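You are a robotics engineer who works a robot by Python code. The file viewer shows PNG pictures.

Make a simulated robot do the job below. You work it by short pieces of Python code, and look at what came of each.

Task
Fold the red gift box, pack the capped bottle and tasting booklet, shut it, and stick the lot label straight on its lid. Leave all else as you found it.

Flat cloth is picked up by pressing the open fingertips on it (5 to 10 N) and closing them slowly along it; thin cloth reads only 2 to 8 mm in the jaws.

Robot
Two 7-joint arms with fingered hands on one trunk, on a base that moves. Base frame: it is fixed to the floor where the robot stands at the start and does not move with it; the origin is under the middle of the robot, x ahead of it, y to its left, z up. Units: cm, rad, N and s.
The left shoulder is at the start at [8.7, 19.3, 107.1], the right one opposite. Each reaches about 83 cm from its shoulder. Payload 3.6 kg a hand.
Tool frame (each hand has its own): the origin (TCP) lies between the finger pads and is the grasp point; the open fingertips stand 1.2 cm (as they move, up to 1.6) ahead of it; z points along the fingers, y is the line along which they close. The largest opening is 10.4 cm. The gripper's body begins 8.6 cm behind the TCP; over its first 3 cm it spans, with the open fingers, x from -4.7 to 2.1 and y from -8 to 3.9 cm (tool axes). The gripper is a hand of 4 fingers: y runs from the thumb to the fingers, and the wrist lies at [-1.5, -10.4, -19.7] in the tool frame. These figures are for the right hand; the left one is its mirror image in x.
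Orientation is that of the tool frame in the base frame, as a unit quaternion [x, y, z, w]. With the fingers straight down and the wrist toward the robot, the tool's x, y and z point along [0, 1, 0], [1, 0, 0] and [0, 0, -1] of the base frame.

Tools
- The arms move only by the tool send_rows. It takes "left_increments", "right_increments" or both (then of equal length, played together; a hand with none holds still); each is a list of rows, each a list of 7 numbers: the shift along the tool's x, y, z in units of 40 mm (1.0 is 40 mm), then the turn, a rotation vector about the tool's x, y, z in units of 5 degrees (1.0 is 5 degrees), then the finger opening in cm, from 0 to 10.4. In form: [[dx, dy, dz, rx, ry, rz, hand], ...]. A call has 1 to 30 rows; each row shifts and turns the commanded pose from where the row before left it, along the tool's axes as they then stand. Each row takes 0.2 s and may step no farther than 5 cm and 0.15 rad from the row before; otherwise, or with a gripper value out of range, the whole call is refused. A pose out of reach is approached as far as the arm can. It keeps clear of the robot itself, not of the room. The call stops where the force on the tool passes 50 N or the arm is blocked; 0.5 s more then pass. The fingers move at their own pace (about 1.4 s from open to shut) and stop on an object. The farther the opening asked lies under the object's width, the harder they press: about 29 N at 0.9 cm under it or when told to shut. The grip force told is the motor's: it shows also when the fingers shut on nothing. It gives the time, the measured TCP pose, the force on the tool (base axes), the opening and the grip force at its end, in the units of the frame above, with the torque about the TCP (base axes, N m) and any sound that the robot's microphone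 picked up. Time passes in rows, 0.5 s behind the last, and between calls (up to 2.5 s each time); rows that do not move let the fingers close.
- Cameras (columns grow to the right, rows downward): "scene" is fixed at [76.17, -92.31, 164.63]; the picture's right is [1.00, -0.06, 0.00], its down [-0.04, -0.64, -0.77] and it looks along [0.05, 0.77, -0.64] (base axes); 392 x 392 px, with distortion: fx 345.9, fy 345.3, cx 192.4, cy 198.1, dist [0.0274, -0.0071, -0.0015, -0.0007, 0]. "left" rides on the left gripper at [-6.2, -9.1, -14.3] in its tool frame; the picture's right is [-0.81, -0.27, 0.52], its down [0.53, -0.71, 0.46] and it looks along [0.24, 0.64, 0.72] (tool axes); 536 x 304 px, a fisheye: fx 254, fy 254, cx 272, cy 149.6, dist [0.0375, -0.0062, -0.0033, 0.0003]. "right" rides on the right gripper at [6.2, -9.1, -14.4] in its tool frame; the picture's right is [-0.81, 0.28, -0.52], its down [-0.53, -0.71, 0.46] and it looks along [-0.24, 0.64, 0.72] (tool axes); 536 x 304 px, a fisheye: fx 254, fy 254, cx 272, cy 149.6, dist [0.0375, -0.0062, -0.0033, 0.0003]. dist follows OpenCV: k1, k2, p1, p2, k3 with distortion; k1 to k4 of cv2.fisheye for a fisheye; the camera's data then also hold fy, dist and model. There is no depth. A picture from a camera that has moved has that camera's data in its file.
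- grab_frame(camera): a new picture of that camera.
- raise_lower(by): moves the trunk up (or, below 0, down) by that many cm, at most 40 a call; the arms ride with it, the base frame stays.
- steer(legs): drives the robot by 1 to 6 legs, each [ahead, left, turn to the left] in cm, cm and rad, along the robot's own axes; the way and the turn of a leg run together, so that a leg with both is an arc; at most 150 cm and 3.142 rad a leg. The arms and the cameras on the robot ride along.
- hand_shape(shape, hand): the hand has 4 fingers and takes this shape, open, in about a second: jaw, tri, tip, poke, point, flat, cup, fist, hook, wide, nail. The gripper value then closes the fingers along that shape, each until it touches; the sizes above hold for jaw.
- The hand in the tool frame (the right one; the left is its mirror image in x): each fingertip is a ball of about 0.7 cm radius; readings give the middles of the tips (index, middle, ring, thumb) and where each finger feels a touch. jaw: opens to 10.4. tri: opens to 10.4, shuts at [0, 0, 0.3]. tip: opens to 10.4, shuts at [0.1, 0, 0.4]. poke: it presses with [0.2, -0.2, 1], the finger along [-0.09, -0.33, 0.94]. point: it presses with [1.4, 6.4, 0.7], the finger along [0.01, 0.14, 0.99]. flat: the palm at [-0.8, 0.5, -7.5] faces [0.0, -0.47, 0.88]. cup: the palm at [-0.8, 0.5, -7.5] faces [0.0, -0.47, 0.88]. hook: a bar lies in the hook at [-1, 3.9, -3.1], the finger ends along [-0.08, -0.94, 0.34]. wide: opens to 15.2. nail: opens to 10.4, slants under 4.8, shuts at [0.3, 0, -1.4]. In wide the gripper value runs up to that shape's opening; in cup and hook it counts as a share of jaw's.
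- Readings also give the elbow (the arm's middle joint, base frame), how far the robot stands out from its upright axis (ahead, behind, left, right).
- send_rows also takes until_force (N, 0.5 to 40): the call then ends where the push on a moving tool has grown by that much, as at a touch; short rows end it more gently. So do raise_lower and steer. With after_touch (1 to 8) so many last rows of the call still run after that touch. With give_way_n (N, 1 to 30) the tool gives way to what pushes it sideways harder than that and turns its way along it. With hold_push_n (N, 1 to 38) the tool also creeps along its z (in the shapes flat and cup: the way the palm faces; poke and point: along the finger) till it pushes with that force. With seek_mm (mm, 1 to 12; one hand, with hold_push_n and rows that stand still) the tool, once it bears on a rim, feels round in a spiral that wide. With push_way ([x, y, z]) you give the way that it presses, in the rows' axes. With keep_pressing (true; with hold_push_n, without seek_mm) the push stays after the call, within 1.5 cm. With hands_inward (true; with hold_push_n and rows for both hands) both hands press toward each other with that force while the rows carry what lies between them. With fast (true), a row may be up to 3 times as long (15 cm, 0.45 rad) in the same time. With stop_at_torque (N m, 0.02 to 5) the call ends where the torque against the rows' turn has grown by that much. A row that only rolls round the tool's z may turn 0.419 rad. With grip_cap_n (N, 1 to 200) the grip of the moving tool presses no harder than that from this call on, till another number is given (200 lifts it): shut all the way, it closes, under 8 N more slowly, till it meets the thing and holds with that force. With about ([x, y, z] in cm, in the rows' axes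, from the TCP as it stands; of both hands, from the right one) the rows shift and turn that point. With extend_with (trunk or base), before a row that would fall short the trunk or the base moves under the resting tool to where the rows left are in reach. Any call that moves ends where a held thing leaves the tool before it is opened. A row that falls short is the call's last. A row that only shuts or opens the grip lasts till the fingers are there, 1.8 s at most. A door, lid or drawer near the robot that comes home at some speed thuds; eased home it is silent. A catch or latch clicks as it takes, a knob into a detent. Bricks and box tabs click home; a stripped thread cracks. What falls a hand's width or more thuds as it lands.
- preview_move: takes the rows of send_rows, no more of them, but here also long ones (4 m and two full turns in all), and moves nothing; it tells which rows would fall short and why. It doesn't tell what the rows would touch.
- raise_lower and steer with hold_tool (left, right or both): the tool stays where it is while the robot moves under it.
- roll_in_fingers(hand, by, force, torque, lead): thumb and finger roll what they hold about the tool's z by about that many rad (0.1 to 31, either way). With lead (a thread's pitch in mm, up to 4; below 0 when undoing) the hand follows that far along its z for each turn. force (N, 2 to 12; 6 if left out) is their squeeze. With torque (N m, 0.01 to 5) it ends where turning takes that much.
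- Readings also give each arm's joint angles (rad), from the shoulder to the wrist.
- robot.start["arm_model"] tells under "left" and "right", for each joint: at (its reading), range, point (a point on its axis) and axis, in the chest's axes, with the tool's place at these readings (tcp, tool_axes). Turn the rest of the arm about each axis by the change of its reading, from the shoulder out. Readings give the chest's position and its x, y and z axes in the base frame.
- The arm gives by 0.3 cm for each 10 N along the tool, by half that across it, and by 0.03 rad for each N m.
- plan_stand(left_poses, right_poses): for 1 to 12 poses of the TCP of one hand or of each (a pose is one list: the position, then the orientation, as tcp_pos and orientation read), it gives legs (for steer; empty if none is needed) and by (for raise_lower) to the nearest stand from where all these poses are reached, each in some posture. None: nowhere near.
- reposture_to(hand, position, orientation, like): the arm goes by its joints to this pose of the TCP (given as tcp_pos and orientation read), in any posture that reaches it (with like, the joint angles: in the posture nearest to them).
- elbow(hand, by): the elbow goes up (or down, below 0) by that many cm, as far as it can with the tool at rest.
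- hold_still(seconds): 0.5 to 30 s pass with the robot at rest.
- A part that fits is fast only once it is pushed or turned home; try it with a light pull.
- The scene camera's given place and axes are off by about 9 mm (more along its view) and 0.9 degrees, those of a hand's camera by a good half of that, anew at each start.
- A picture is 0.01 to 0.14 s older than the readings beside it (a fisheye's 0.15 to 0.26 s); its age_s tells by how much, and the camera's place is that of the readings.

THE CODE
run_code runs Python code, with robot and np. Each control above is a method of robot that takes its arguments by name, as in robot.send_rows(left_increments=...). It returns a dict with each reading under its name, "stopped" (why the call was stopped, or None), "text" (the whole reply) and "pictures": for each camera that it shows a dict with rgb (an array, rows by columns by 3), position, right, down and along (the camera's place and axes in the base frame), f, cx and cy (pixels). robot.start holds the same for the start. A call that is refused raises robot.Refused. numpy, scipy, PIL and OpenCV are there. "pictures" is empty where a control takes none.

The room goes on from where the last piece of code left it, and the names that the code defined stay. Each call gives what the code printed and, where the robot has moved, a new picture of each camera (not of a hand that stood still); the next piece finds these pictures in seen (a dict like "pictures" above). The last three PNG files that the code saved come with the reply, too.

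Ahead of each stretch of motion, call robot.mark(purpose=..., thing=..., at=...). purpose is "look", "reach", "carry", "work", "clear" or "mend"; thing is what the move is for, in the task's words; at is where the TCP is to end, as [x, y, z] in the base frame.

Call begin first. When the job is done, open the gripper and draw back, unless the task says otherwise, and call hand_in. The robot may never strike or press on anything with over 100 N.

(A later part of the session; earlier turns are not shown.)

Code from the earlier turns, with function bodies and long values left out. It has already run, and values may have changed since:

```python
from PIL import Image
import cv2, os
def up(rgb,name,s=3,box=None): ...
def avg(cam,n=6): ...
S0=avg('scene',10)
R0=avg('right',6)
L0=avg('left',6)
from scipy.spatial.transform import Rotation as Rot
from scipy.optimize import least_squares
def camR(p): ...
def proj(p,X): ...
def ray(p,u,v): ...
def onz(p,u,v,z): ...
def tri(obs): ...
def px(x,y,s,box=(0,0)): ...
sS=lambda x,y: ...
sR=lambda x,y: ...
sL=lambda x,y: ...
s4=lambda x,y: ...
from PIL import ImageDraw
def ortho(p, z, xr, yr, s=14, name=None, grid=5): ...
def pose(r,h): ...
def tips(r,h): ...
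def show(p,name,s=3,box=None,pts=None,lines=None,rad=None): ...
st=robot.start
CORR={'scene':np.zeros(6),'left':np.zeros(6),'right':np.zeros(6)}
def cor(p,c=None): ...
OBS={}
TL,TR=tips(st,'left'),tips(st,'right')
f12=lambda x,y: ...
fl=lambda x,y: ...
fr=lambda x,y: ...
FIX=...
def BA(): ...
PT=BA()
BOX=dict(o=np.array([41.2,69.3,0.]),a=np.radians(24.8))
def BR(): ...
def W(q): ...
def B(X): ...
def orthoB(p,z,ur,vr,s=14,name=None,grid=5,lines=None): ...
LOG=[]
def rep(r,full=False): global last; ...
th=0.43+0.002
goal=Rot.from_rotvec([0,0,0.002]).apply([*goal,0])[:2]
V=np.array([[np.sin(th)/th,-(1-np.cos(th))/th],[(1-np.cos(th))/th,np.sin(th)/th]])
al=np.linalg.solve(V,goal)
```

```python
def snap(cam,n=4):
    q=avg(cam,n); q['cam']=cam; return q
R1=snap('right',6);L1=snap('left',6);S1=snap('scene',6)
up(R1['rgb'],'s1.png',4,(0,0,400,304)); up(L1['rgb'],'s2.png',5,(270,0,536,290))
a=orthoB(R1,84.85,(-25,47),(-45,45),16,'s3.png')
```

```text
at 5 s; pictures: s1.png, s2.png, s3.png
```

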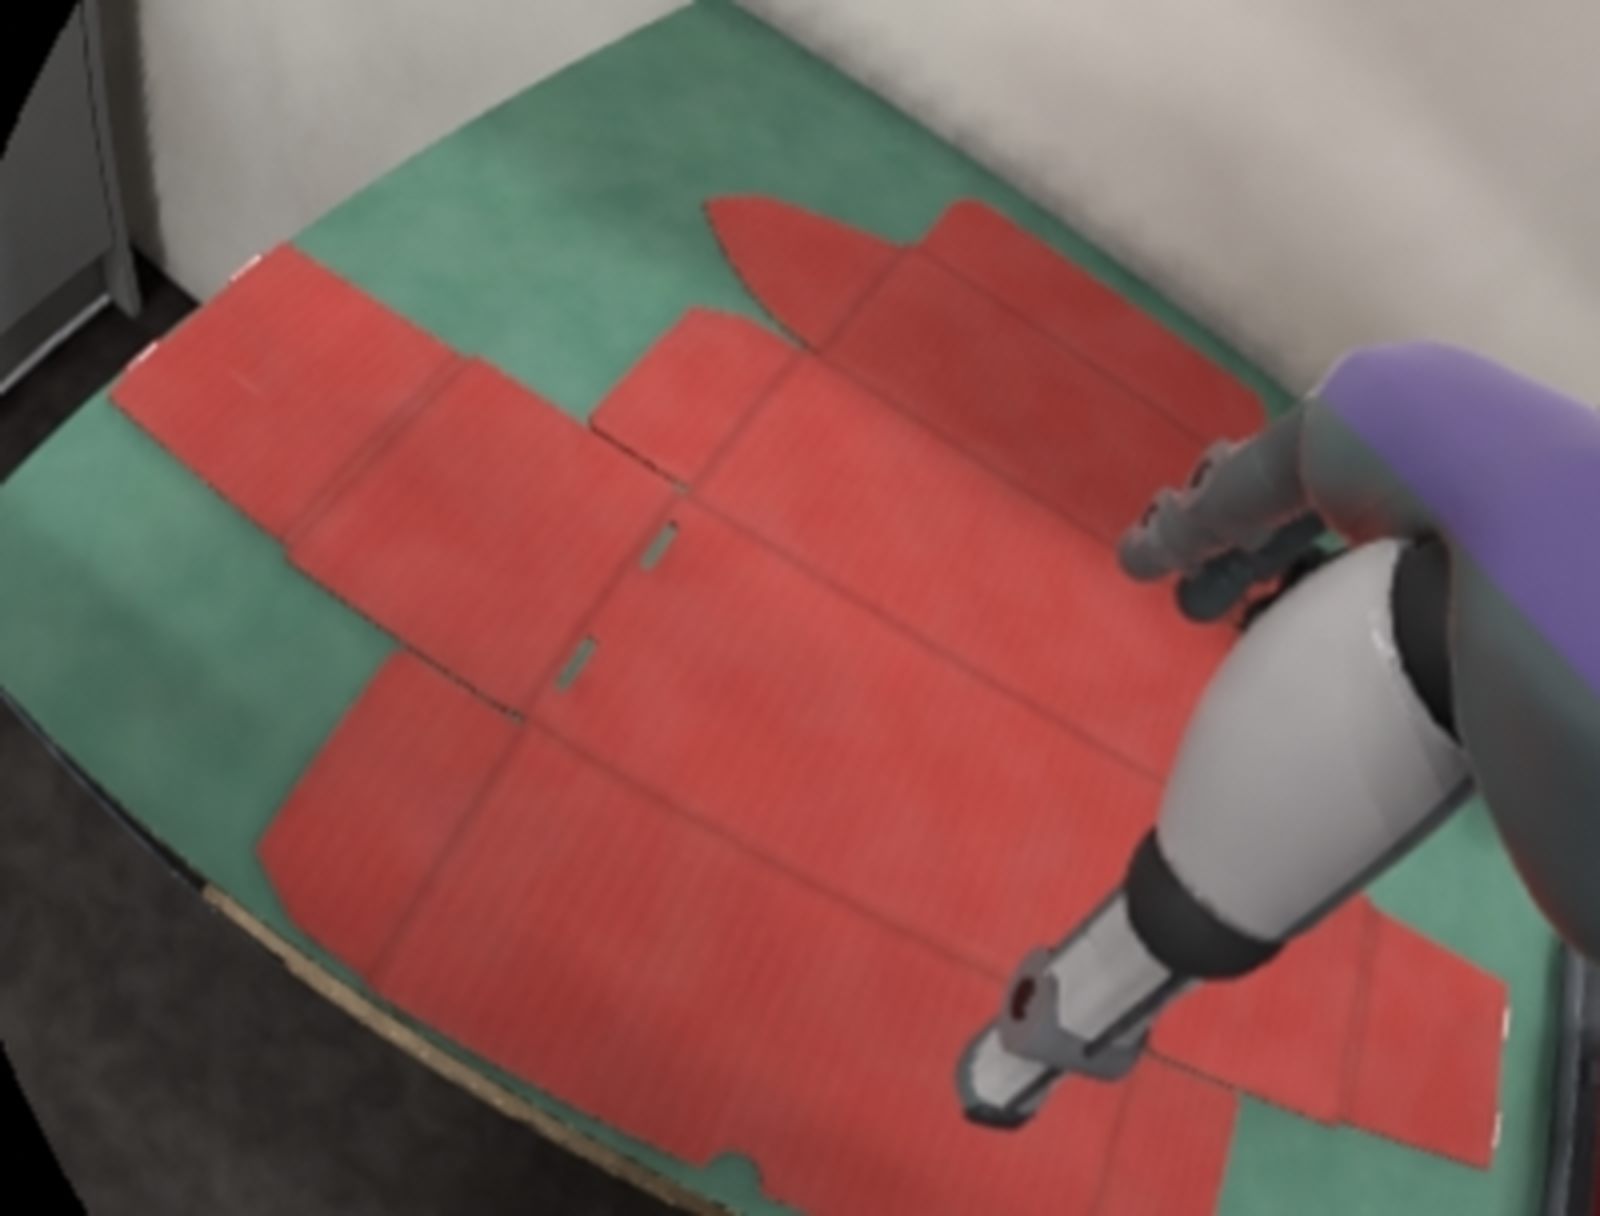

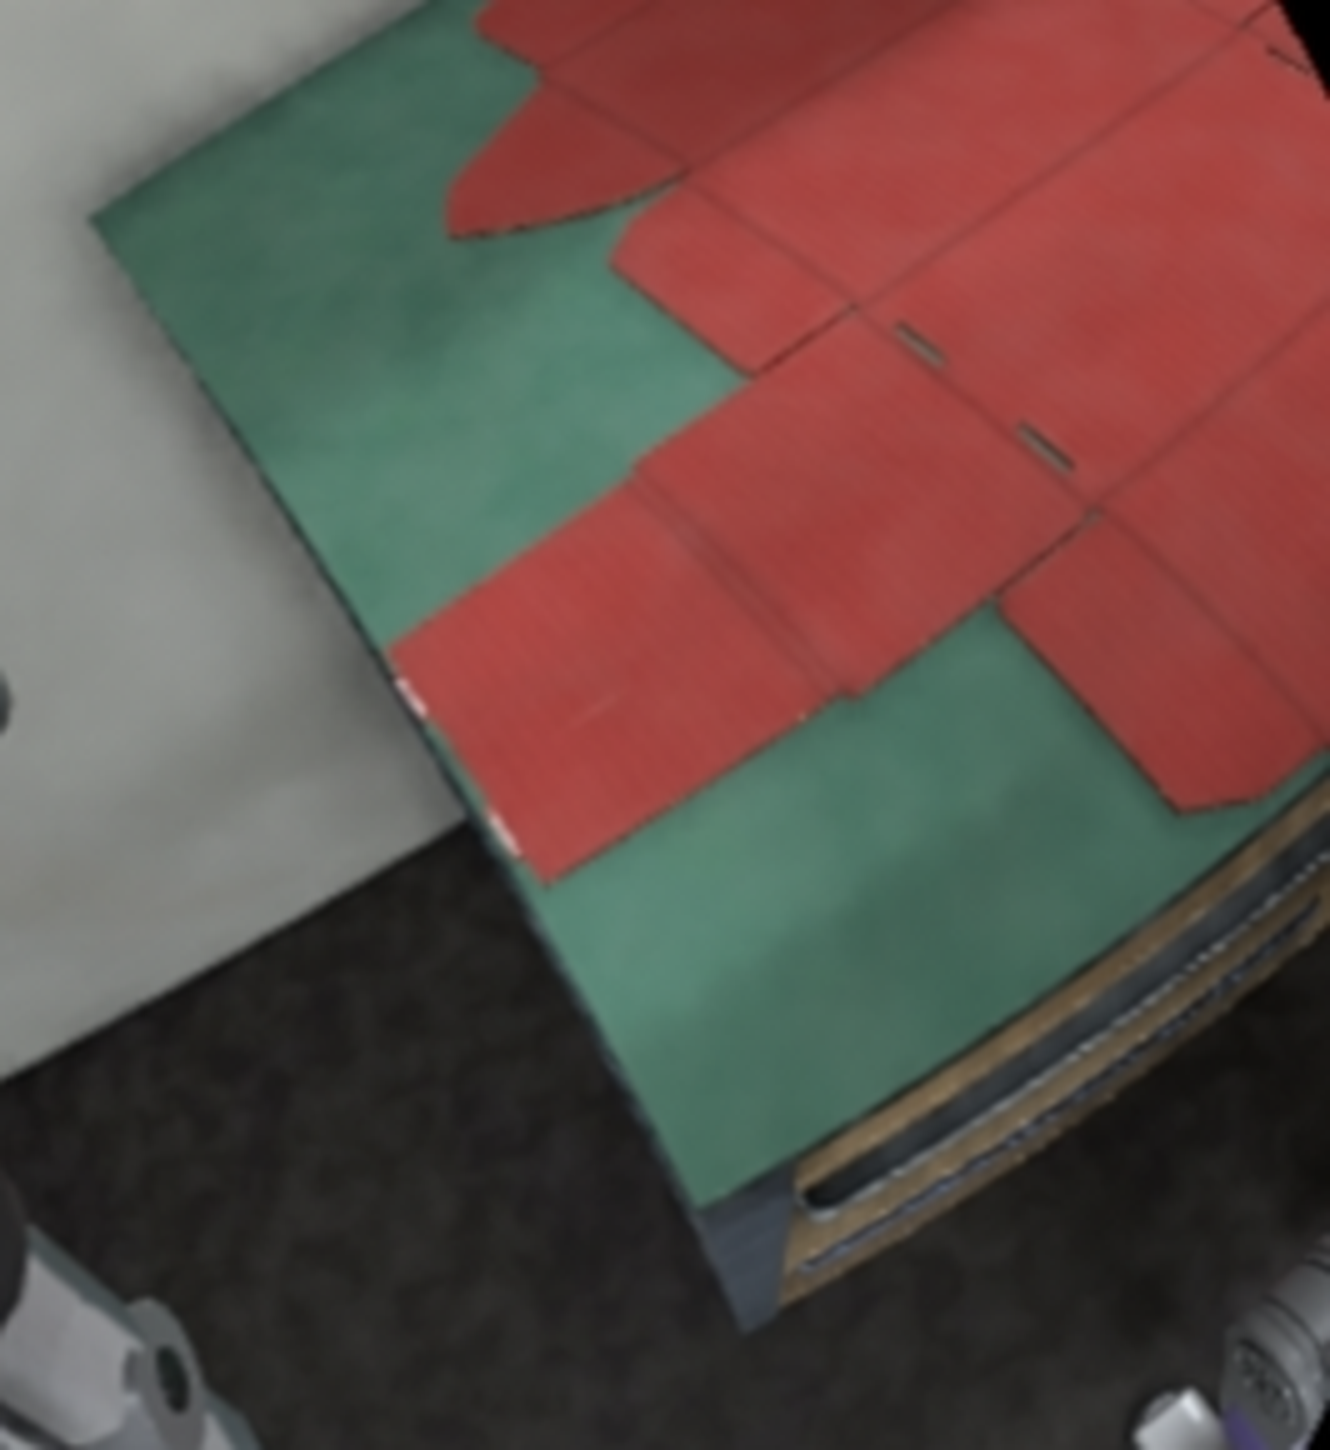

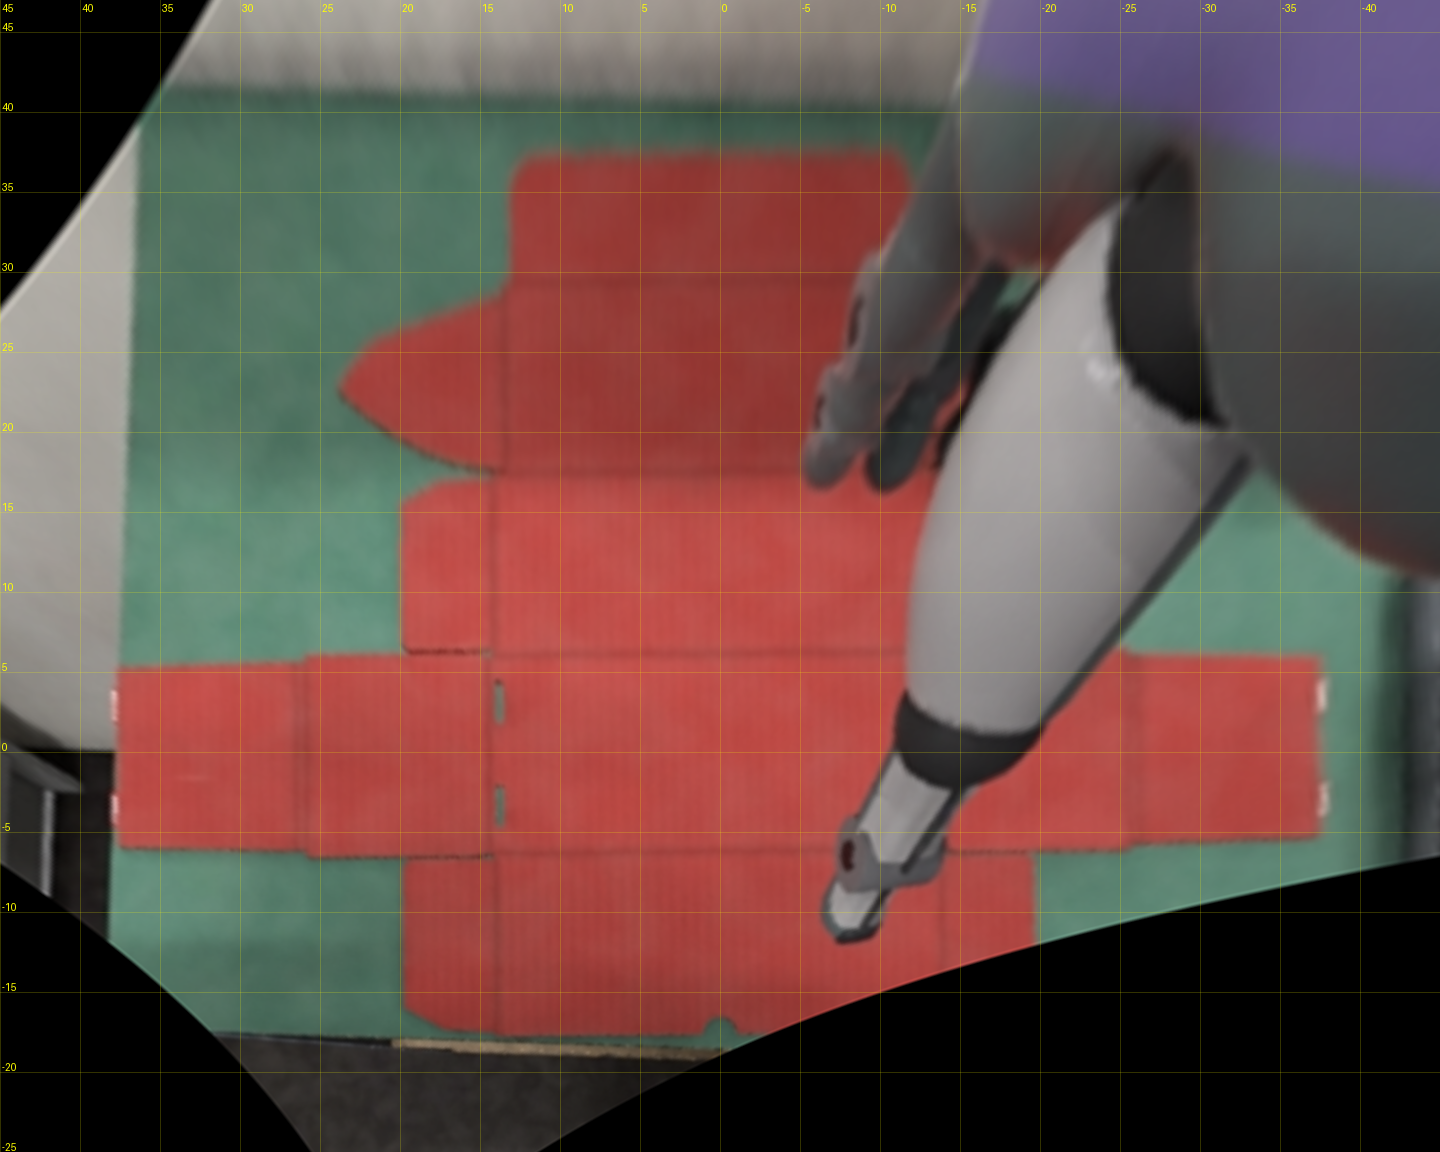

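```python
r1=lambda x,y:(R1,*px(x,y,4)); l1=lambda x,y:(L1,*px(x,y,5,(270,0)))
D=dict(hw=6.1,hl=14.1,H=11.3,ev=13.8,ee=19.6,oe=25.5,se=26.3,ie=37.3,iw=5.65,ow=6.3,le=29.2,lv=13.0,du=22.7,dv=23.4,su=3.25,sv=13.55,eg=6.5,ec=15.8,z=84.85)
MO=[ # (function of dims -> u,v), observations
(lambda d:(-d['iw'],-d['ie']),[sR(274,351),sL(1146,403),r1(1489,1168)]),
(lambda d:( d['iw'],-d['ie']),[sR(359,183),sL(1005,338),r1(1508,988)]),
(lambda d:(-d['iw'], d['ie']),[r1(108,397),l1(546,885)]),
(lambda d:( d['iw'], d['ie']),[r1(288,241),l1(391,654)]),
(lambda d:( d['ow'],-d['oe']),[sR(165,134),sL(889,477),sS(828,622)]),
(lambda d:(-d['ow'],-d['oe']),[sR(47,320),sL(1038,578),r1(1338,1126)]),
(lambda d:( d['ow'], d['oe']),[r1(477,354),l1(635,468),sS(510,267)]),
(lambda d:(-d['ow'], d['oe']),[r1(286,558),l1(855,698)]),
(lambda d:( d['eg'],-d['ee']),[sR(78,116),sL(826,549),sS(790,574)]),
(lambda d:(-d['eg'],-d['ee']),[sL(976,668),sS(552,635),r1(1239,1094)]),
(lambda d:( d['eg'], d['ee']),[r1(589,421),l1(752,374),sS(556,301)]),
(lambda d:(-d['eg'], d['ee']),[r1(395,648),l1(998,600),sS(345,349)]),
(lambda d:( d['ec'],-d['ee']),[sR(160,20),sL(753,485),sS(955,533)]),
(lambda d:(-d['ec'],-d['ee']),[sL(1105,773)]),
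(lambda d:( d['ec'], d['ee']),[r1(694,306),l1(611,262)]),
(lambda d:(-d['ec'], d['ee']),[r1(258,849),l1(1182,811)]),
(lambda d:(-d['su'],-d['sv']),[sL(866,716),sS(574,571)]),
(lambda d:( d['su'],-d['sv']),[sL(799,650),sS(693,543)]),
(lambda d:(-d['su'], d['sv']),[r1(576,663),l1(1045,447)]),
(lambda d:( d['su'], d['sv']),[r1(659,546),l1(920,345)]),
(lambda d:( d['du'], d['dv']),[r1(704,203),l1(447,236)]),
(lambda d:( d['le'], d['lv']),[r1(915,247),l1(541,75)]),
(lambda d:( d['hw']+d['H'], d['lv']),[r1(817,353),l1(690,170)]),
(lambda d:(-d['hw']-d['H'], d['ev']),[r1(368,990)]),
(lambda d:( d['hw'], d['hl']),[r1(686,491),l1(858,308)]),
(lambda d:(-d['hw'], d['hl']),[r1(526,722),l1(1099,513)]),
]
for n in ['iwn','iwf','owf','own','earc','earf','fear','slot1','slot2']: OBS.pop(n,None)
OBS['tabL']=[l1(92,216),s4(601,328)]; OBS['tabF']=[l1(697,1211),s4(203,402)]
def BA2():
    names=list(OBS); X0=np.array([tri([(cor(p),u,v) for p,u,v in OBS[n]])[0] for n in names])
    cams=['scene','left','right']; dk=list(D); nd=len(dk)
    def res(x):
        C={c:x[6*i:6*i+6] for i,c in enumerate(cams)}; d=dict(zip(dk,x[18:18+nd])); bo=x[18+nd:21+nd]; X=x[21+nd:].reshape(-1,3); r=[];cache={}
        def g(p):
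            if id(p) not in cache: cache[id(p)]=cor(p,C[p['cam']])
            return cache[id(p)]
        c,s=np.cos(bo[2]),np.sin(bo[2])
        for f,ob in MO:
            u_,v_=f(d); Xi=np.array([bo[0]+c*u_-s*v_,bo[1]+s*u_+c*v_,d['z']])
            for p,u,v in ob: r+=list((proj(g(p),Xi)[0]-[u,v])/0.5)
        for n,Xi in zip(names,X):
            for p,u,v in OBS[n]: r+=list((proj(g(p),Xi)[0]-[u,v])/0.5)
        for p,u,v,Xi,sg in FIX: r+=list((proj(g(p),Xi)[0]-[u,v])/sg)
        for c in cams:
            k=1 if c=='scene' else .6
            r+=list(C[c][:3]/(np.array([.7,.7,1.6])*k))+list(C[c][3:]/(.012*k))
        r+=[(d[k]-D[k])/1. for k in dk]
        return np.array(r)
    s=least_squares(res,np.r_[np.concatenate([CORR[c] for c in cams]),[D[k] for k in dk],BOX['o'][:2],BOX['a'],X0.ravel()],loss='soft_l1')
    for i,c in enumerate(cams): CORR[c]=s.x[6*i:6*i+6]; print(c,CORR[c][:3],np.degrees(CORR[c][3:]))
    D.update(dict(zip(dk,s.x[18:18+nd]))); bo=s.x[18+nd:21+nd]; BOX['o']=np.array([bo[0],bo[1],0]);BOX['a']=bo[2]
    print({k:round(v,2) for k,v in D.items()},BOX, np.degrees(bo[2]), 'rms',np.sqrt(np.mean(s.fun**2)), np.abs(s.fun).max())
    PT=dict(zip(names,s.x[21+nd:].reshape(-1,3)))
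    for n in names: print(n,B(PT[n]))
    print([np.round(proj(cor(p),X)[0]-[u,v],1) for p,u,v,X,sg in FIX])
    return PT
PT=BA2()
orthoB(R1,D['z'],(-21,10),(-5,41),32,'s1.png',grid=1)
orthoB(R1,D['z'],(10,42),(-16,30),32,'s2.png',grid=1)
# shelf
for q in [(145,0),(200,22),(280,56),(391,103)]: 
    r_=BR().inv().apply(ray(cor(S0),*q)); o=B(cor(S0)['position']); print(q,[o+r_*(u-o[0])/r_[0] for u in (10,15,20)])
print(B(cor(S0)['position']))
```

```text
scene [-0.37  0.72 -0.62] [0.34 0.09 0.54]
left [-0.4  -0.31  1.65] [-0.29 -0.31  0.42]
right [ 0.06  0.21 -0.79] [ 0.09 -0.48  0.25]
{'hw': np.float64(6.34), 'hl': np.float64(14.07), 'H': np.float64(11.32), 'ev': np.float64(13.79), 'ee': np.float64(19.61), 'oe': np.float64(25.65), 'se': np.float64(26.3), 'ie': np.float64(37.41), 'iw': np.float64(5.57), 'ow': np.float64(6.28), 'le': np.float64(29.42), 'lv': np.float64(13.15), 'du': np.float64(22.87), 'dv': np.float64(23.6), 'su': np.float64(3.24), 'sv': np.float64(13.64), 'eg': np.float64(6.62), 'ec': np.float64(15.74), 'z': np.float64(84.85)} {'o': array([40.89, 69.62,  0.  ]), 'a': np.float64(0.44120367631727714)} 25.27910855863605 rms 0.6900116508528735 2.672959077053065
cardc [ 18.81 -34.54  85.18]
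b1 [ -6.79 -58.94  86.49]
b2 [ -6.88 -71.06  86.23]
b3 [-14.84 -70.77  86.47]
b4 [-14.67 -58.73  86.53]
l1 [ -5.18 -56.43  92.6 ]
l2 [ -6.89 -62.17  92.53]
l3 [  3.23 -58.91  92.89]
l4 [  1.74 -64.67  92.69]
giftc [  30.08 -107.6   109.12]
decal [ 33.76 -35.42 111.31]
yel [-12.97 -82.12  86.37]
matc [-21.66 -77.51  85.  ]
diam [ -5.01 -48.42  93.04]
tabL [42.69 35.83 84.61]
tabF [-16.76  38.66  84.16]
[array([0.2, 0.1]), array([-0.7,  0.5]), array([0.8, 0.3]), array([-0.5, -0. ]), array([0.1, 0.6]), array([-0.5,  0.2]), array([-1.4,  0.8]), array([0.9, 0.8]), array([0.3, 0.3]), array([ 2.4, -2.9])]
(145, 0) [array([ 10.  , -46.18, 143.32]), array([ 15.  , -34.1 , 141.12]), array([ 20.  , -22.03, 138.91])]
(200, 22) [array([ 10.  , -80.41, 143.58]), array([ 15. , -71.9, 141.4]), array([ 20.  , -63.39, 139.23])]
(280, 56) [array([  10.  , -110.56,  143.39]), array([  15.  , -105.19,  141.19]), array([ 20.  , -99.82, 139.  ])]
(391, 103) [array([  10.  , -134.68,  143.13]), array([  15.  , -131.82,  140.91]), array([  20.  , -128.97,  138.69])]
[ -38.03 -162.12  164.47]
at 5 s; pictures: s1.png, s2.png
```

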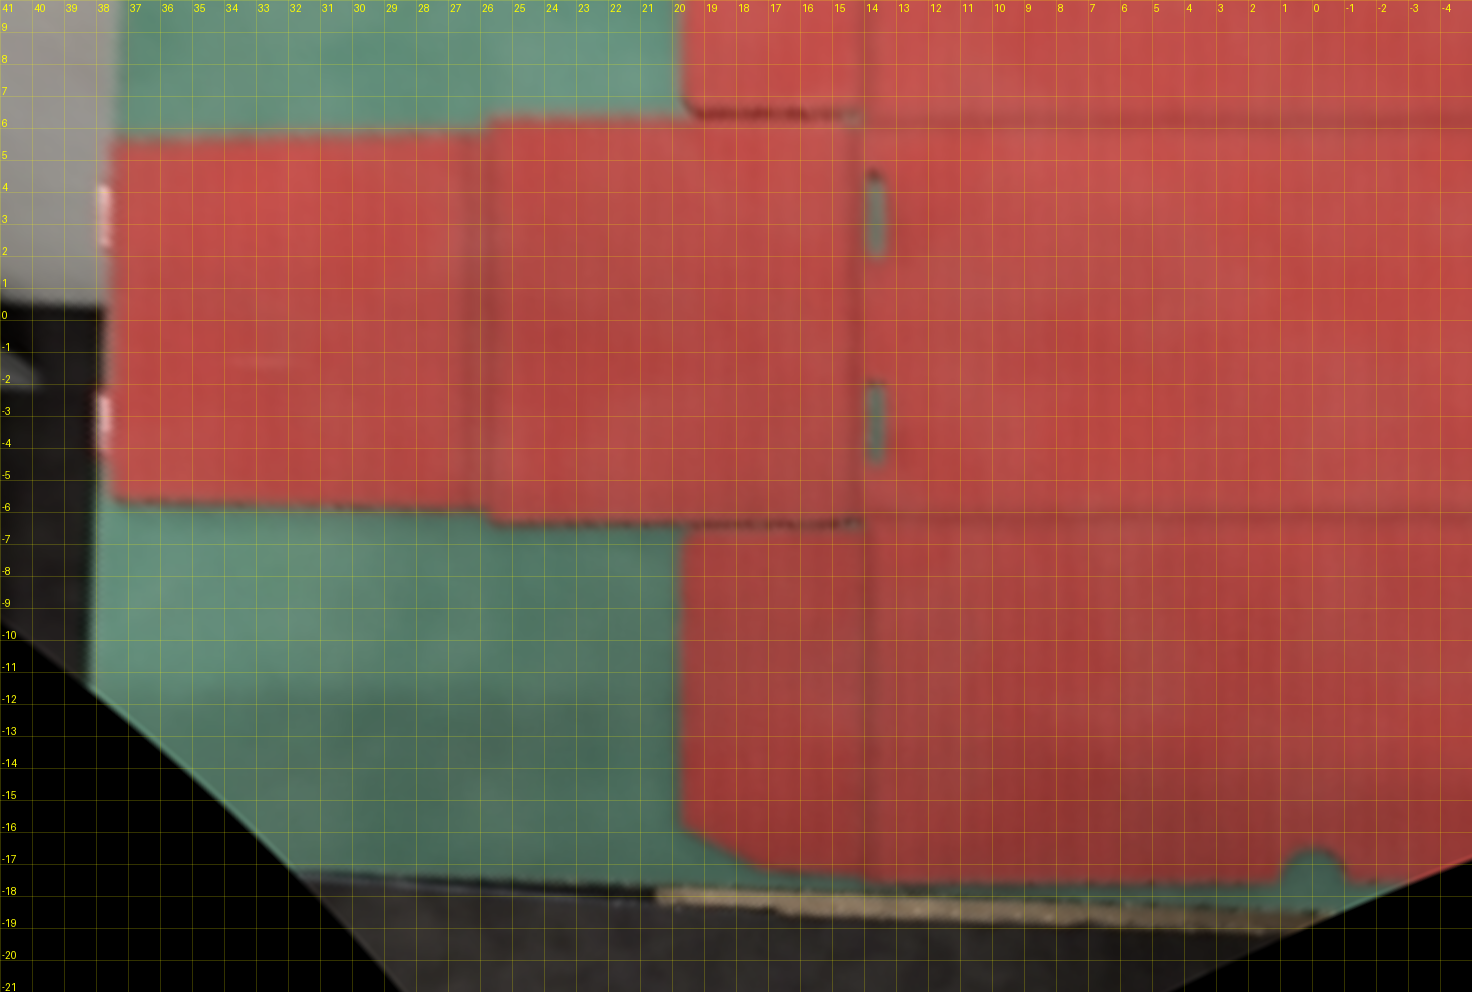

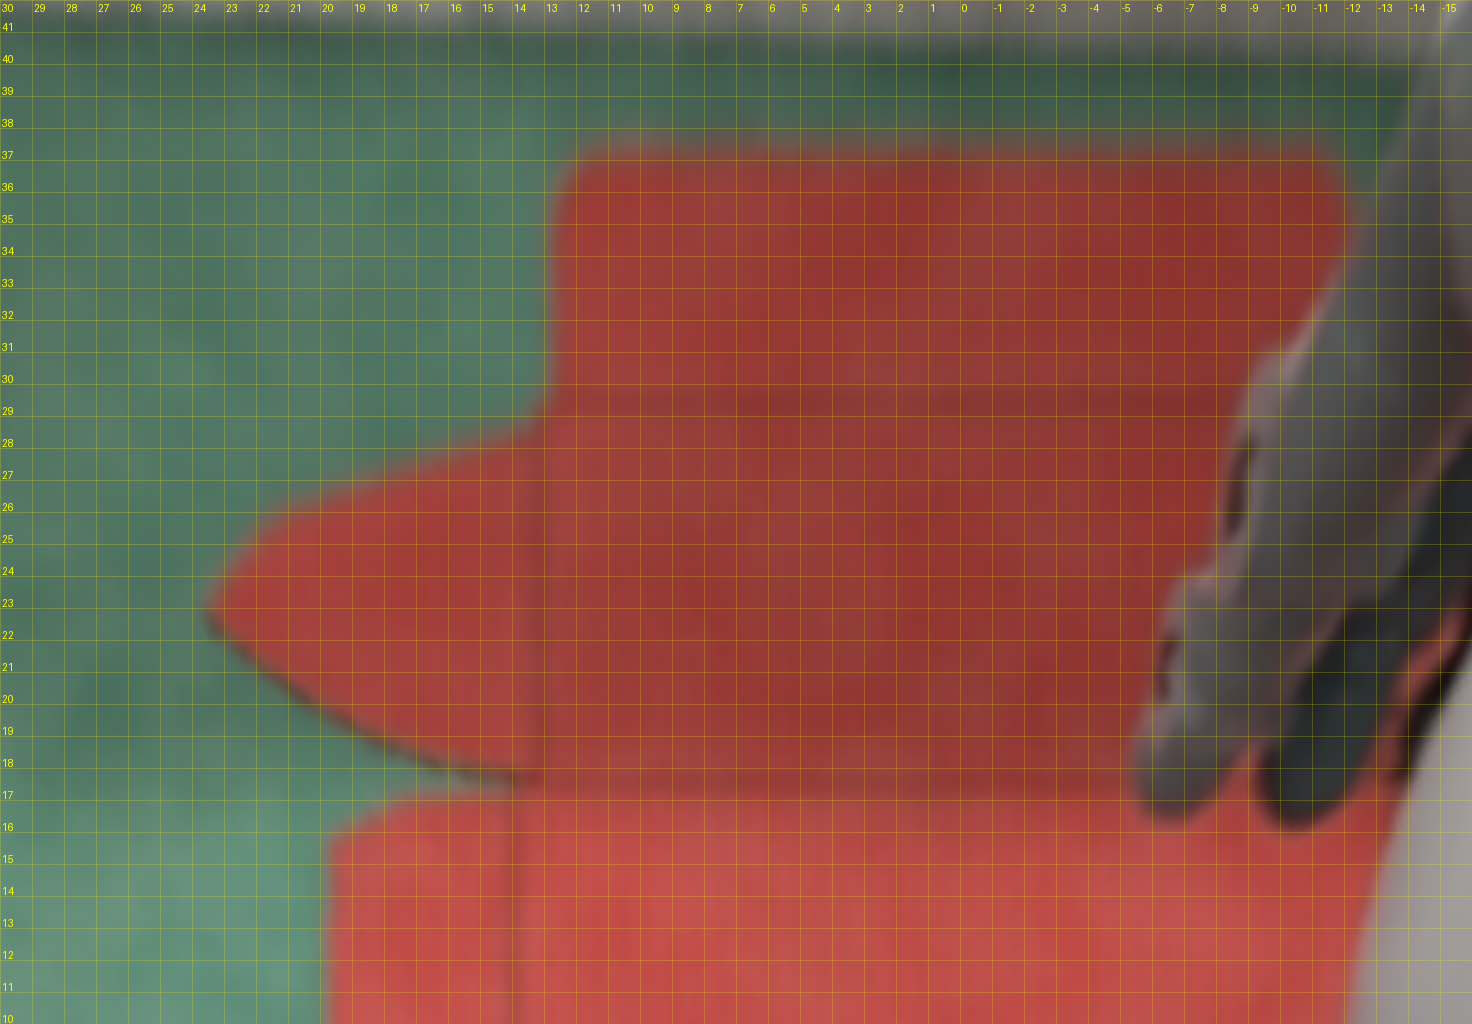

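```python
from scipy.spatial.transform import Slerp
from scipy.interpolate import PchipInterpolator
STD=Rot.from_matrix(np.array([[0,1,0],[1,0,0],[0,0,-1]]).T)
def ORI(yaw=0,pitch=0,roll=0):
    "box frame. pitch>0: fingers point away from the wrist side (forward); roll>0: fingers lean to the left of that; yaw>0 to the left"
    return Rot.from_euler('z',yaw,degrees=True)*Rot.from_euler('x',roll,degrees=True)*Rot.from_euler('y',-pitch,degrees=True)*STD
def cur(h):
    p,R=pose(last,h); return B(p),BR().inv()*R
OPEN={'left':10.4,'right':10.4}
def dense(h,wps,smooth=True):
    p0,R0_=cur(h); Ps=[p0];Rs=[R0_];Gs=[OPEN[h]]
    for w in wps:
        Ps.append(np.array(w[0],float)); Rs.append(w[1] if len(w)>1 and w[1] is not None else Rs[-1]); Gs.append(w[2] if len(w)>2 and w[2] is not None else Gs[-1])
    return np.array(Ps),Rot.concatenate(Rs),np.array(Gs,float)
def plan(h,wps,v=3.5,w=0.13,n=None,smooth=True,ease=True):
    Ps,Rs,Gs=dense(h,wps)
    c=[max(np.linalg.norm(Ps[i+1]-Ps[i])/v,(Rs[i].inv()*Rs[i+1]).magnitude()/w,abs(Gs[i+1]-Gs[i])/2.0,1e-3) for i in range(len(Ps)-1)]
    T=np.r_[0,np.cumsum(c)]; tot=T[-1]
    need=int(np.ceil(tot+(1.5 if ease and tot>1.5 else 0)))
    if n is None: return max(need,1)
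    wt=np.ones(n)
    if ease and n>=4: wt[0]=wt[-1]=.45; wt[1]=wt[-2]=.85
    t=np.r_[0,np.cumsum(wt)]; t=np.clip(t/t[-1]*tot,0,tot)
    P_=PchipInterpolator(T,Ps)(t) if smooth and len(Ps)>2 else np.stack([np.interp(t,T,Ps[:,k]) for k in range(3)],1)
    R_=Slerp(T,Rs)(t); G_=np.interp(t,T,Gs)
    return P_,R_,G_
def torows(P_,R_,G_):
    rows=[]
    for i in range(len(P_)-1):
        d=R_[i].inv().apply(P_[i+1]-P_[i])/4; a=(R_[i].inv()*R_[i+1]).as_rotvec()/np.radians(5)
        rows.append([*map(float,d),*map(float,a),float(G_[i+1])])
    return rows
def okrows(rows): return all(np.linalg.norm(r[:3])*4<4.95 and np.linalg.norm(r[3:6])*np.radians(5)<0.149 for r in rows)
def mk(L=None,R=None,v=3.5,w=0.13,n=None,tail=0,**k):
    hs={h:x for h,x in(('left',L),('right',R)) if x is not None}
    if n is None: n=max(plan(h,x,v,w,**k) for h,x in hs.items())
    while True:
        out={h+'_increments':torows(*plan(h,x,v,w,n,**k)) for h,x in hs.items()}
        if all(okrows(r) for r in out.values()): break
        n+=1
    for r in out.values(): r+=[[0,0,0,0,0,0,r[-1][6]]]*tail
    return out
def prev(L=None,R=None,**k):
    a=mk(L,R,**k); n=len(list(a.values())[0])
    if n>30:
        a={key:torows(*dense(key.split('_')[0],x)) for key,x in(('left_increments',L),('right_increments',R)) if x is not None}
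    print(n,'rows:',robot.preview_move(**a)['text'])
def go(L=None,R=None,v=3.5,w=0.13,n=None,tail=0,smooth=True,ease=True,mark=None,**opt):
    a=mk(L,R,v,w,n,tail,smooth=smooth,ease=ease); N=len(list(a.values())[0])
    if mark: robot.mark(purpose=mark[0],thing=mark[1],at=[round(float(x),1) for x in W((L if (L is not None and (len(mark)<3 or mark[2]=='L')) else R)[-1][0])])
    for i in range(0,N,30):
        r=robot.send_rows(**{k:x[i:i+30] for k,x in a.items()},**opt)
        for k,x in a.items(): OPEN[k.split('_')[0]]=x[i:i+30][-1][6]
        if r['stopped']: break
    return rep(r)
def tipsB(h): return B(tips(last,h))
ZT=84.85
prev(L=[([8,28,100],ORI(-40,10)),([10,21,88],ORI(-70,20),3)],R=[([-7,2,87],ORI())])
prev(L=[([8,28,100],ORI(-40,10)),([10,21,85],ORI(-90,20),3)])
for q in [(48,215),(42,200),(55,280)]:
    r_=BR().inv().apply(ray(cor(S1),*q)); o=B(cor(S1)['position']); print(q,[o+r_*(v-o[1])/r_[1] for v in (-15,-10,10)])
up(S1['rgb'],'s1.png',4,(0,0,200,310))
```

```text
15 rows: every row is in reach
left fingertips at the last pose, as now bent (base frame): [[44.7, 88.4, 89.7], [45.9, 89.5, 89.7], [47.1, 90.7, 90.1], [37.2, 96.6, 85.8]]
right fingertips at the last pose, as now bent (base frame): [[38.7, 71.5, 86.7], [39.5, 70.0, 86.5], [40.2, 68.5, 86.9], [28.3, 66.0, 86.8]]
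17 rows: every row is in reach
left fingertips at the last pose, as now bent (base frame): [[43.0, 87.5, 86.7], [44.6, 88.1, 86.7], [46.1, 88.8, 87.1], [38.8, 97.7, 82.8]]
(48, 215) [array([-38.18, -15.  ,  49.37]), array([-38.18, -10.  ,  45.45]), array([-38.2 ,  10.  ,  29.81])]
(42, 200) [array([-38.38, -15.  ,  59.11]), array([-38.39, -10.  ,  55.53]), array([-38.44,  10.  ,  41.21])]
(55, 280) [array([-46.38, -15.  ,   3.02]), array([-46.67, -10.  ,  -2.46]), array([-47.81,  10.  , -24.41])]
at 5 s; pictures: scene, s1.png
```

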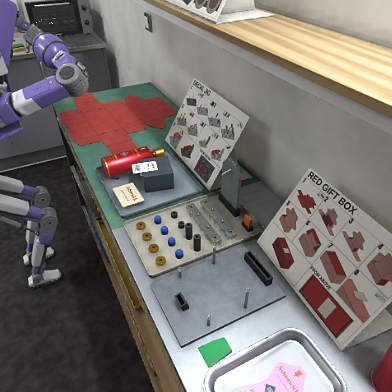

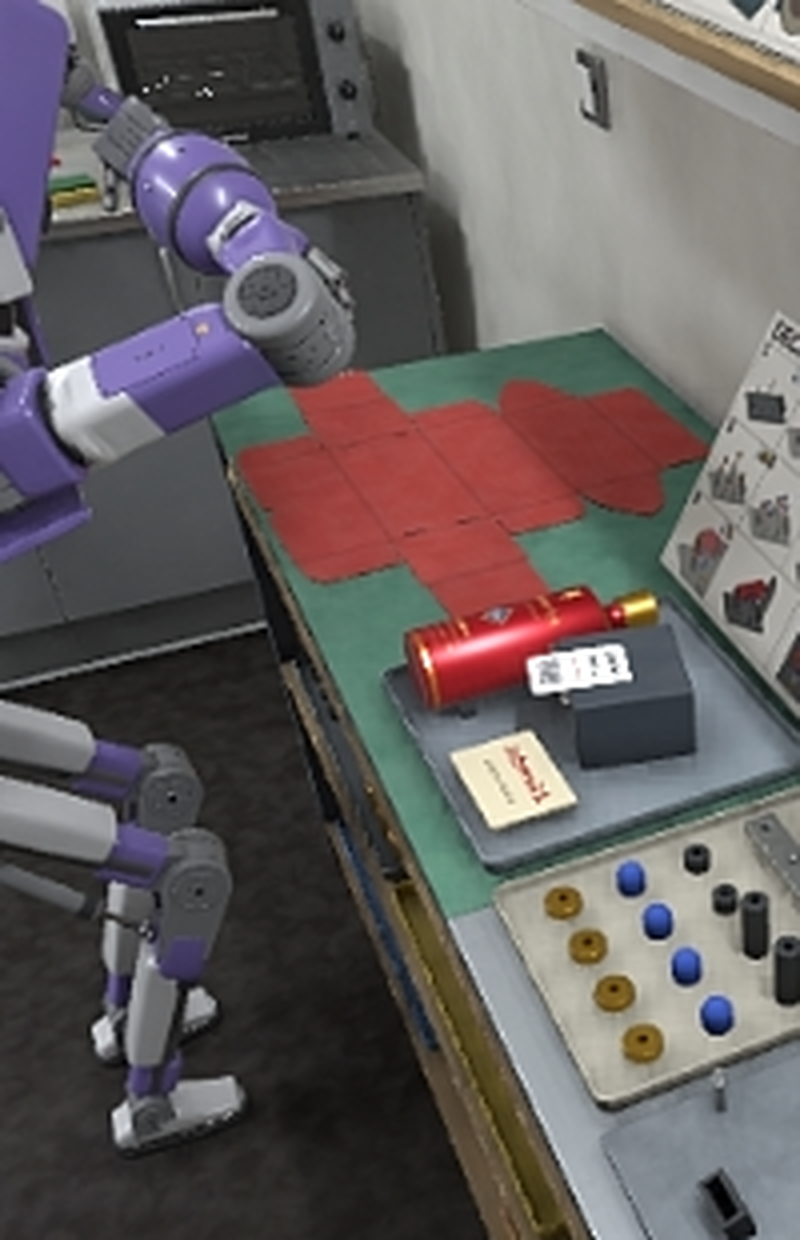

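```python
robot.mark(purpose='reach',thing='red gift box',at=list(W([11,21,89.5])))
rep(robot.hand_shape(shape='nail',hand='left'))
print(last['left_fingertips'])
r=go(L=[([5,29,98],ORI(-55,10),5),([11,21,89],ORI(-85,15),3)],R=[([-7,2,87.2],ORI())],tail=1,mark=('reach','red gift box'))
print(last['left_fingertips'],tipsB('left'),tipsB('right'))
L2=snap('left');R2=snap('right')
show(cor(L2),'s1.png',5,(130,70,410,304),tips(last,'left'),rad=.7)
show(cor(R2),'s2.png',4,(0,0,360,304))
```

```text
t 5.5 stopped: None
left B [-14.49  45.13 109.91] z [-0.  0. -1.] y [ 1.   -0.01 -0.  ] F [-0.36 -0.05 -0.4 ] w 10.36 g 0.0 q [0.578, 1.442, 0.998, 1.906, 1.581, -1.915, 0.241]
right B [ -9.37   1.02 106.9 ] z [ 0.  0. -1.] y [ 1.   -0.01  0.  ] F [-0.23  0.22 -0.1 ] w 10.35 g 0.0 q [2.443, 0.316, -1.129, 2.068, 1.393, -2.011, 1.634]
[[0.02, 5.91, 0.3], [0.91, -0.32, -4.36], [2.55, -0.65, -5.09], [-0.02, -5.94, 0.15]]
t 9.8 stopped: None
left B [10.96 20.86 88.92] z [ 0.02 -0.26 -0.96] y [ 0.08 -0.96  0.26] F [ 0.45 -0.21  0.1 ] w 3.03 g 0.0 q [-0.878, 2.396, 1.276, 0.916, 2.691, -1.292, -1.527]
right B [-7.08  2.02 87.3 ] z [-0. -0. -1.] y [ 1. -0. -0.] F [-0.36  0.17 -0.7 ] w 10.35 g 0.0 q [2.299, 0.354, -1.693, 2.206, 1.005, -1.62, 1.861]
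  | left joints allow a turn about the tool's z of: [0.175, -1.396]
  | right joints allow a turn about the tool's z of: [1.396, -4.363]
[[-0.18, 2.17, -1.36], [0.93, -0.42, -4.66], [2.46, -0.68, -5.65], [-0.16, -2.29, -1.49]] [[10.94 19.12 90.8 ]
 [11.76 22.57 93.3 ]
 [13.24 23.21 94.18]
 [10.58 23.44 89.75]] [[ -1.3    2.66  86.97]
 [ -1.12   0.89  86.86]
 [ -1.16  -0.83  87.25]
 [-12.92   2.03  87.07]]
at 10 s; pictures: scene, right, left, s1.png, s2.png
```

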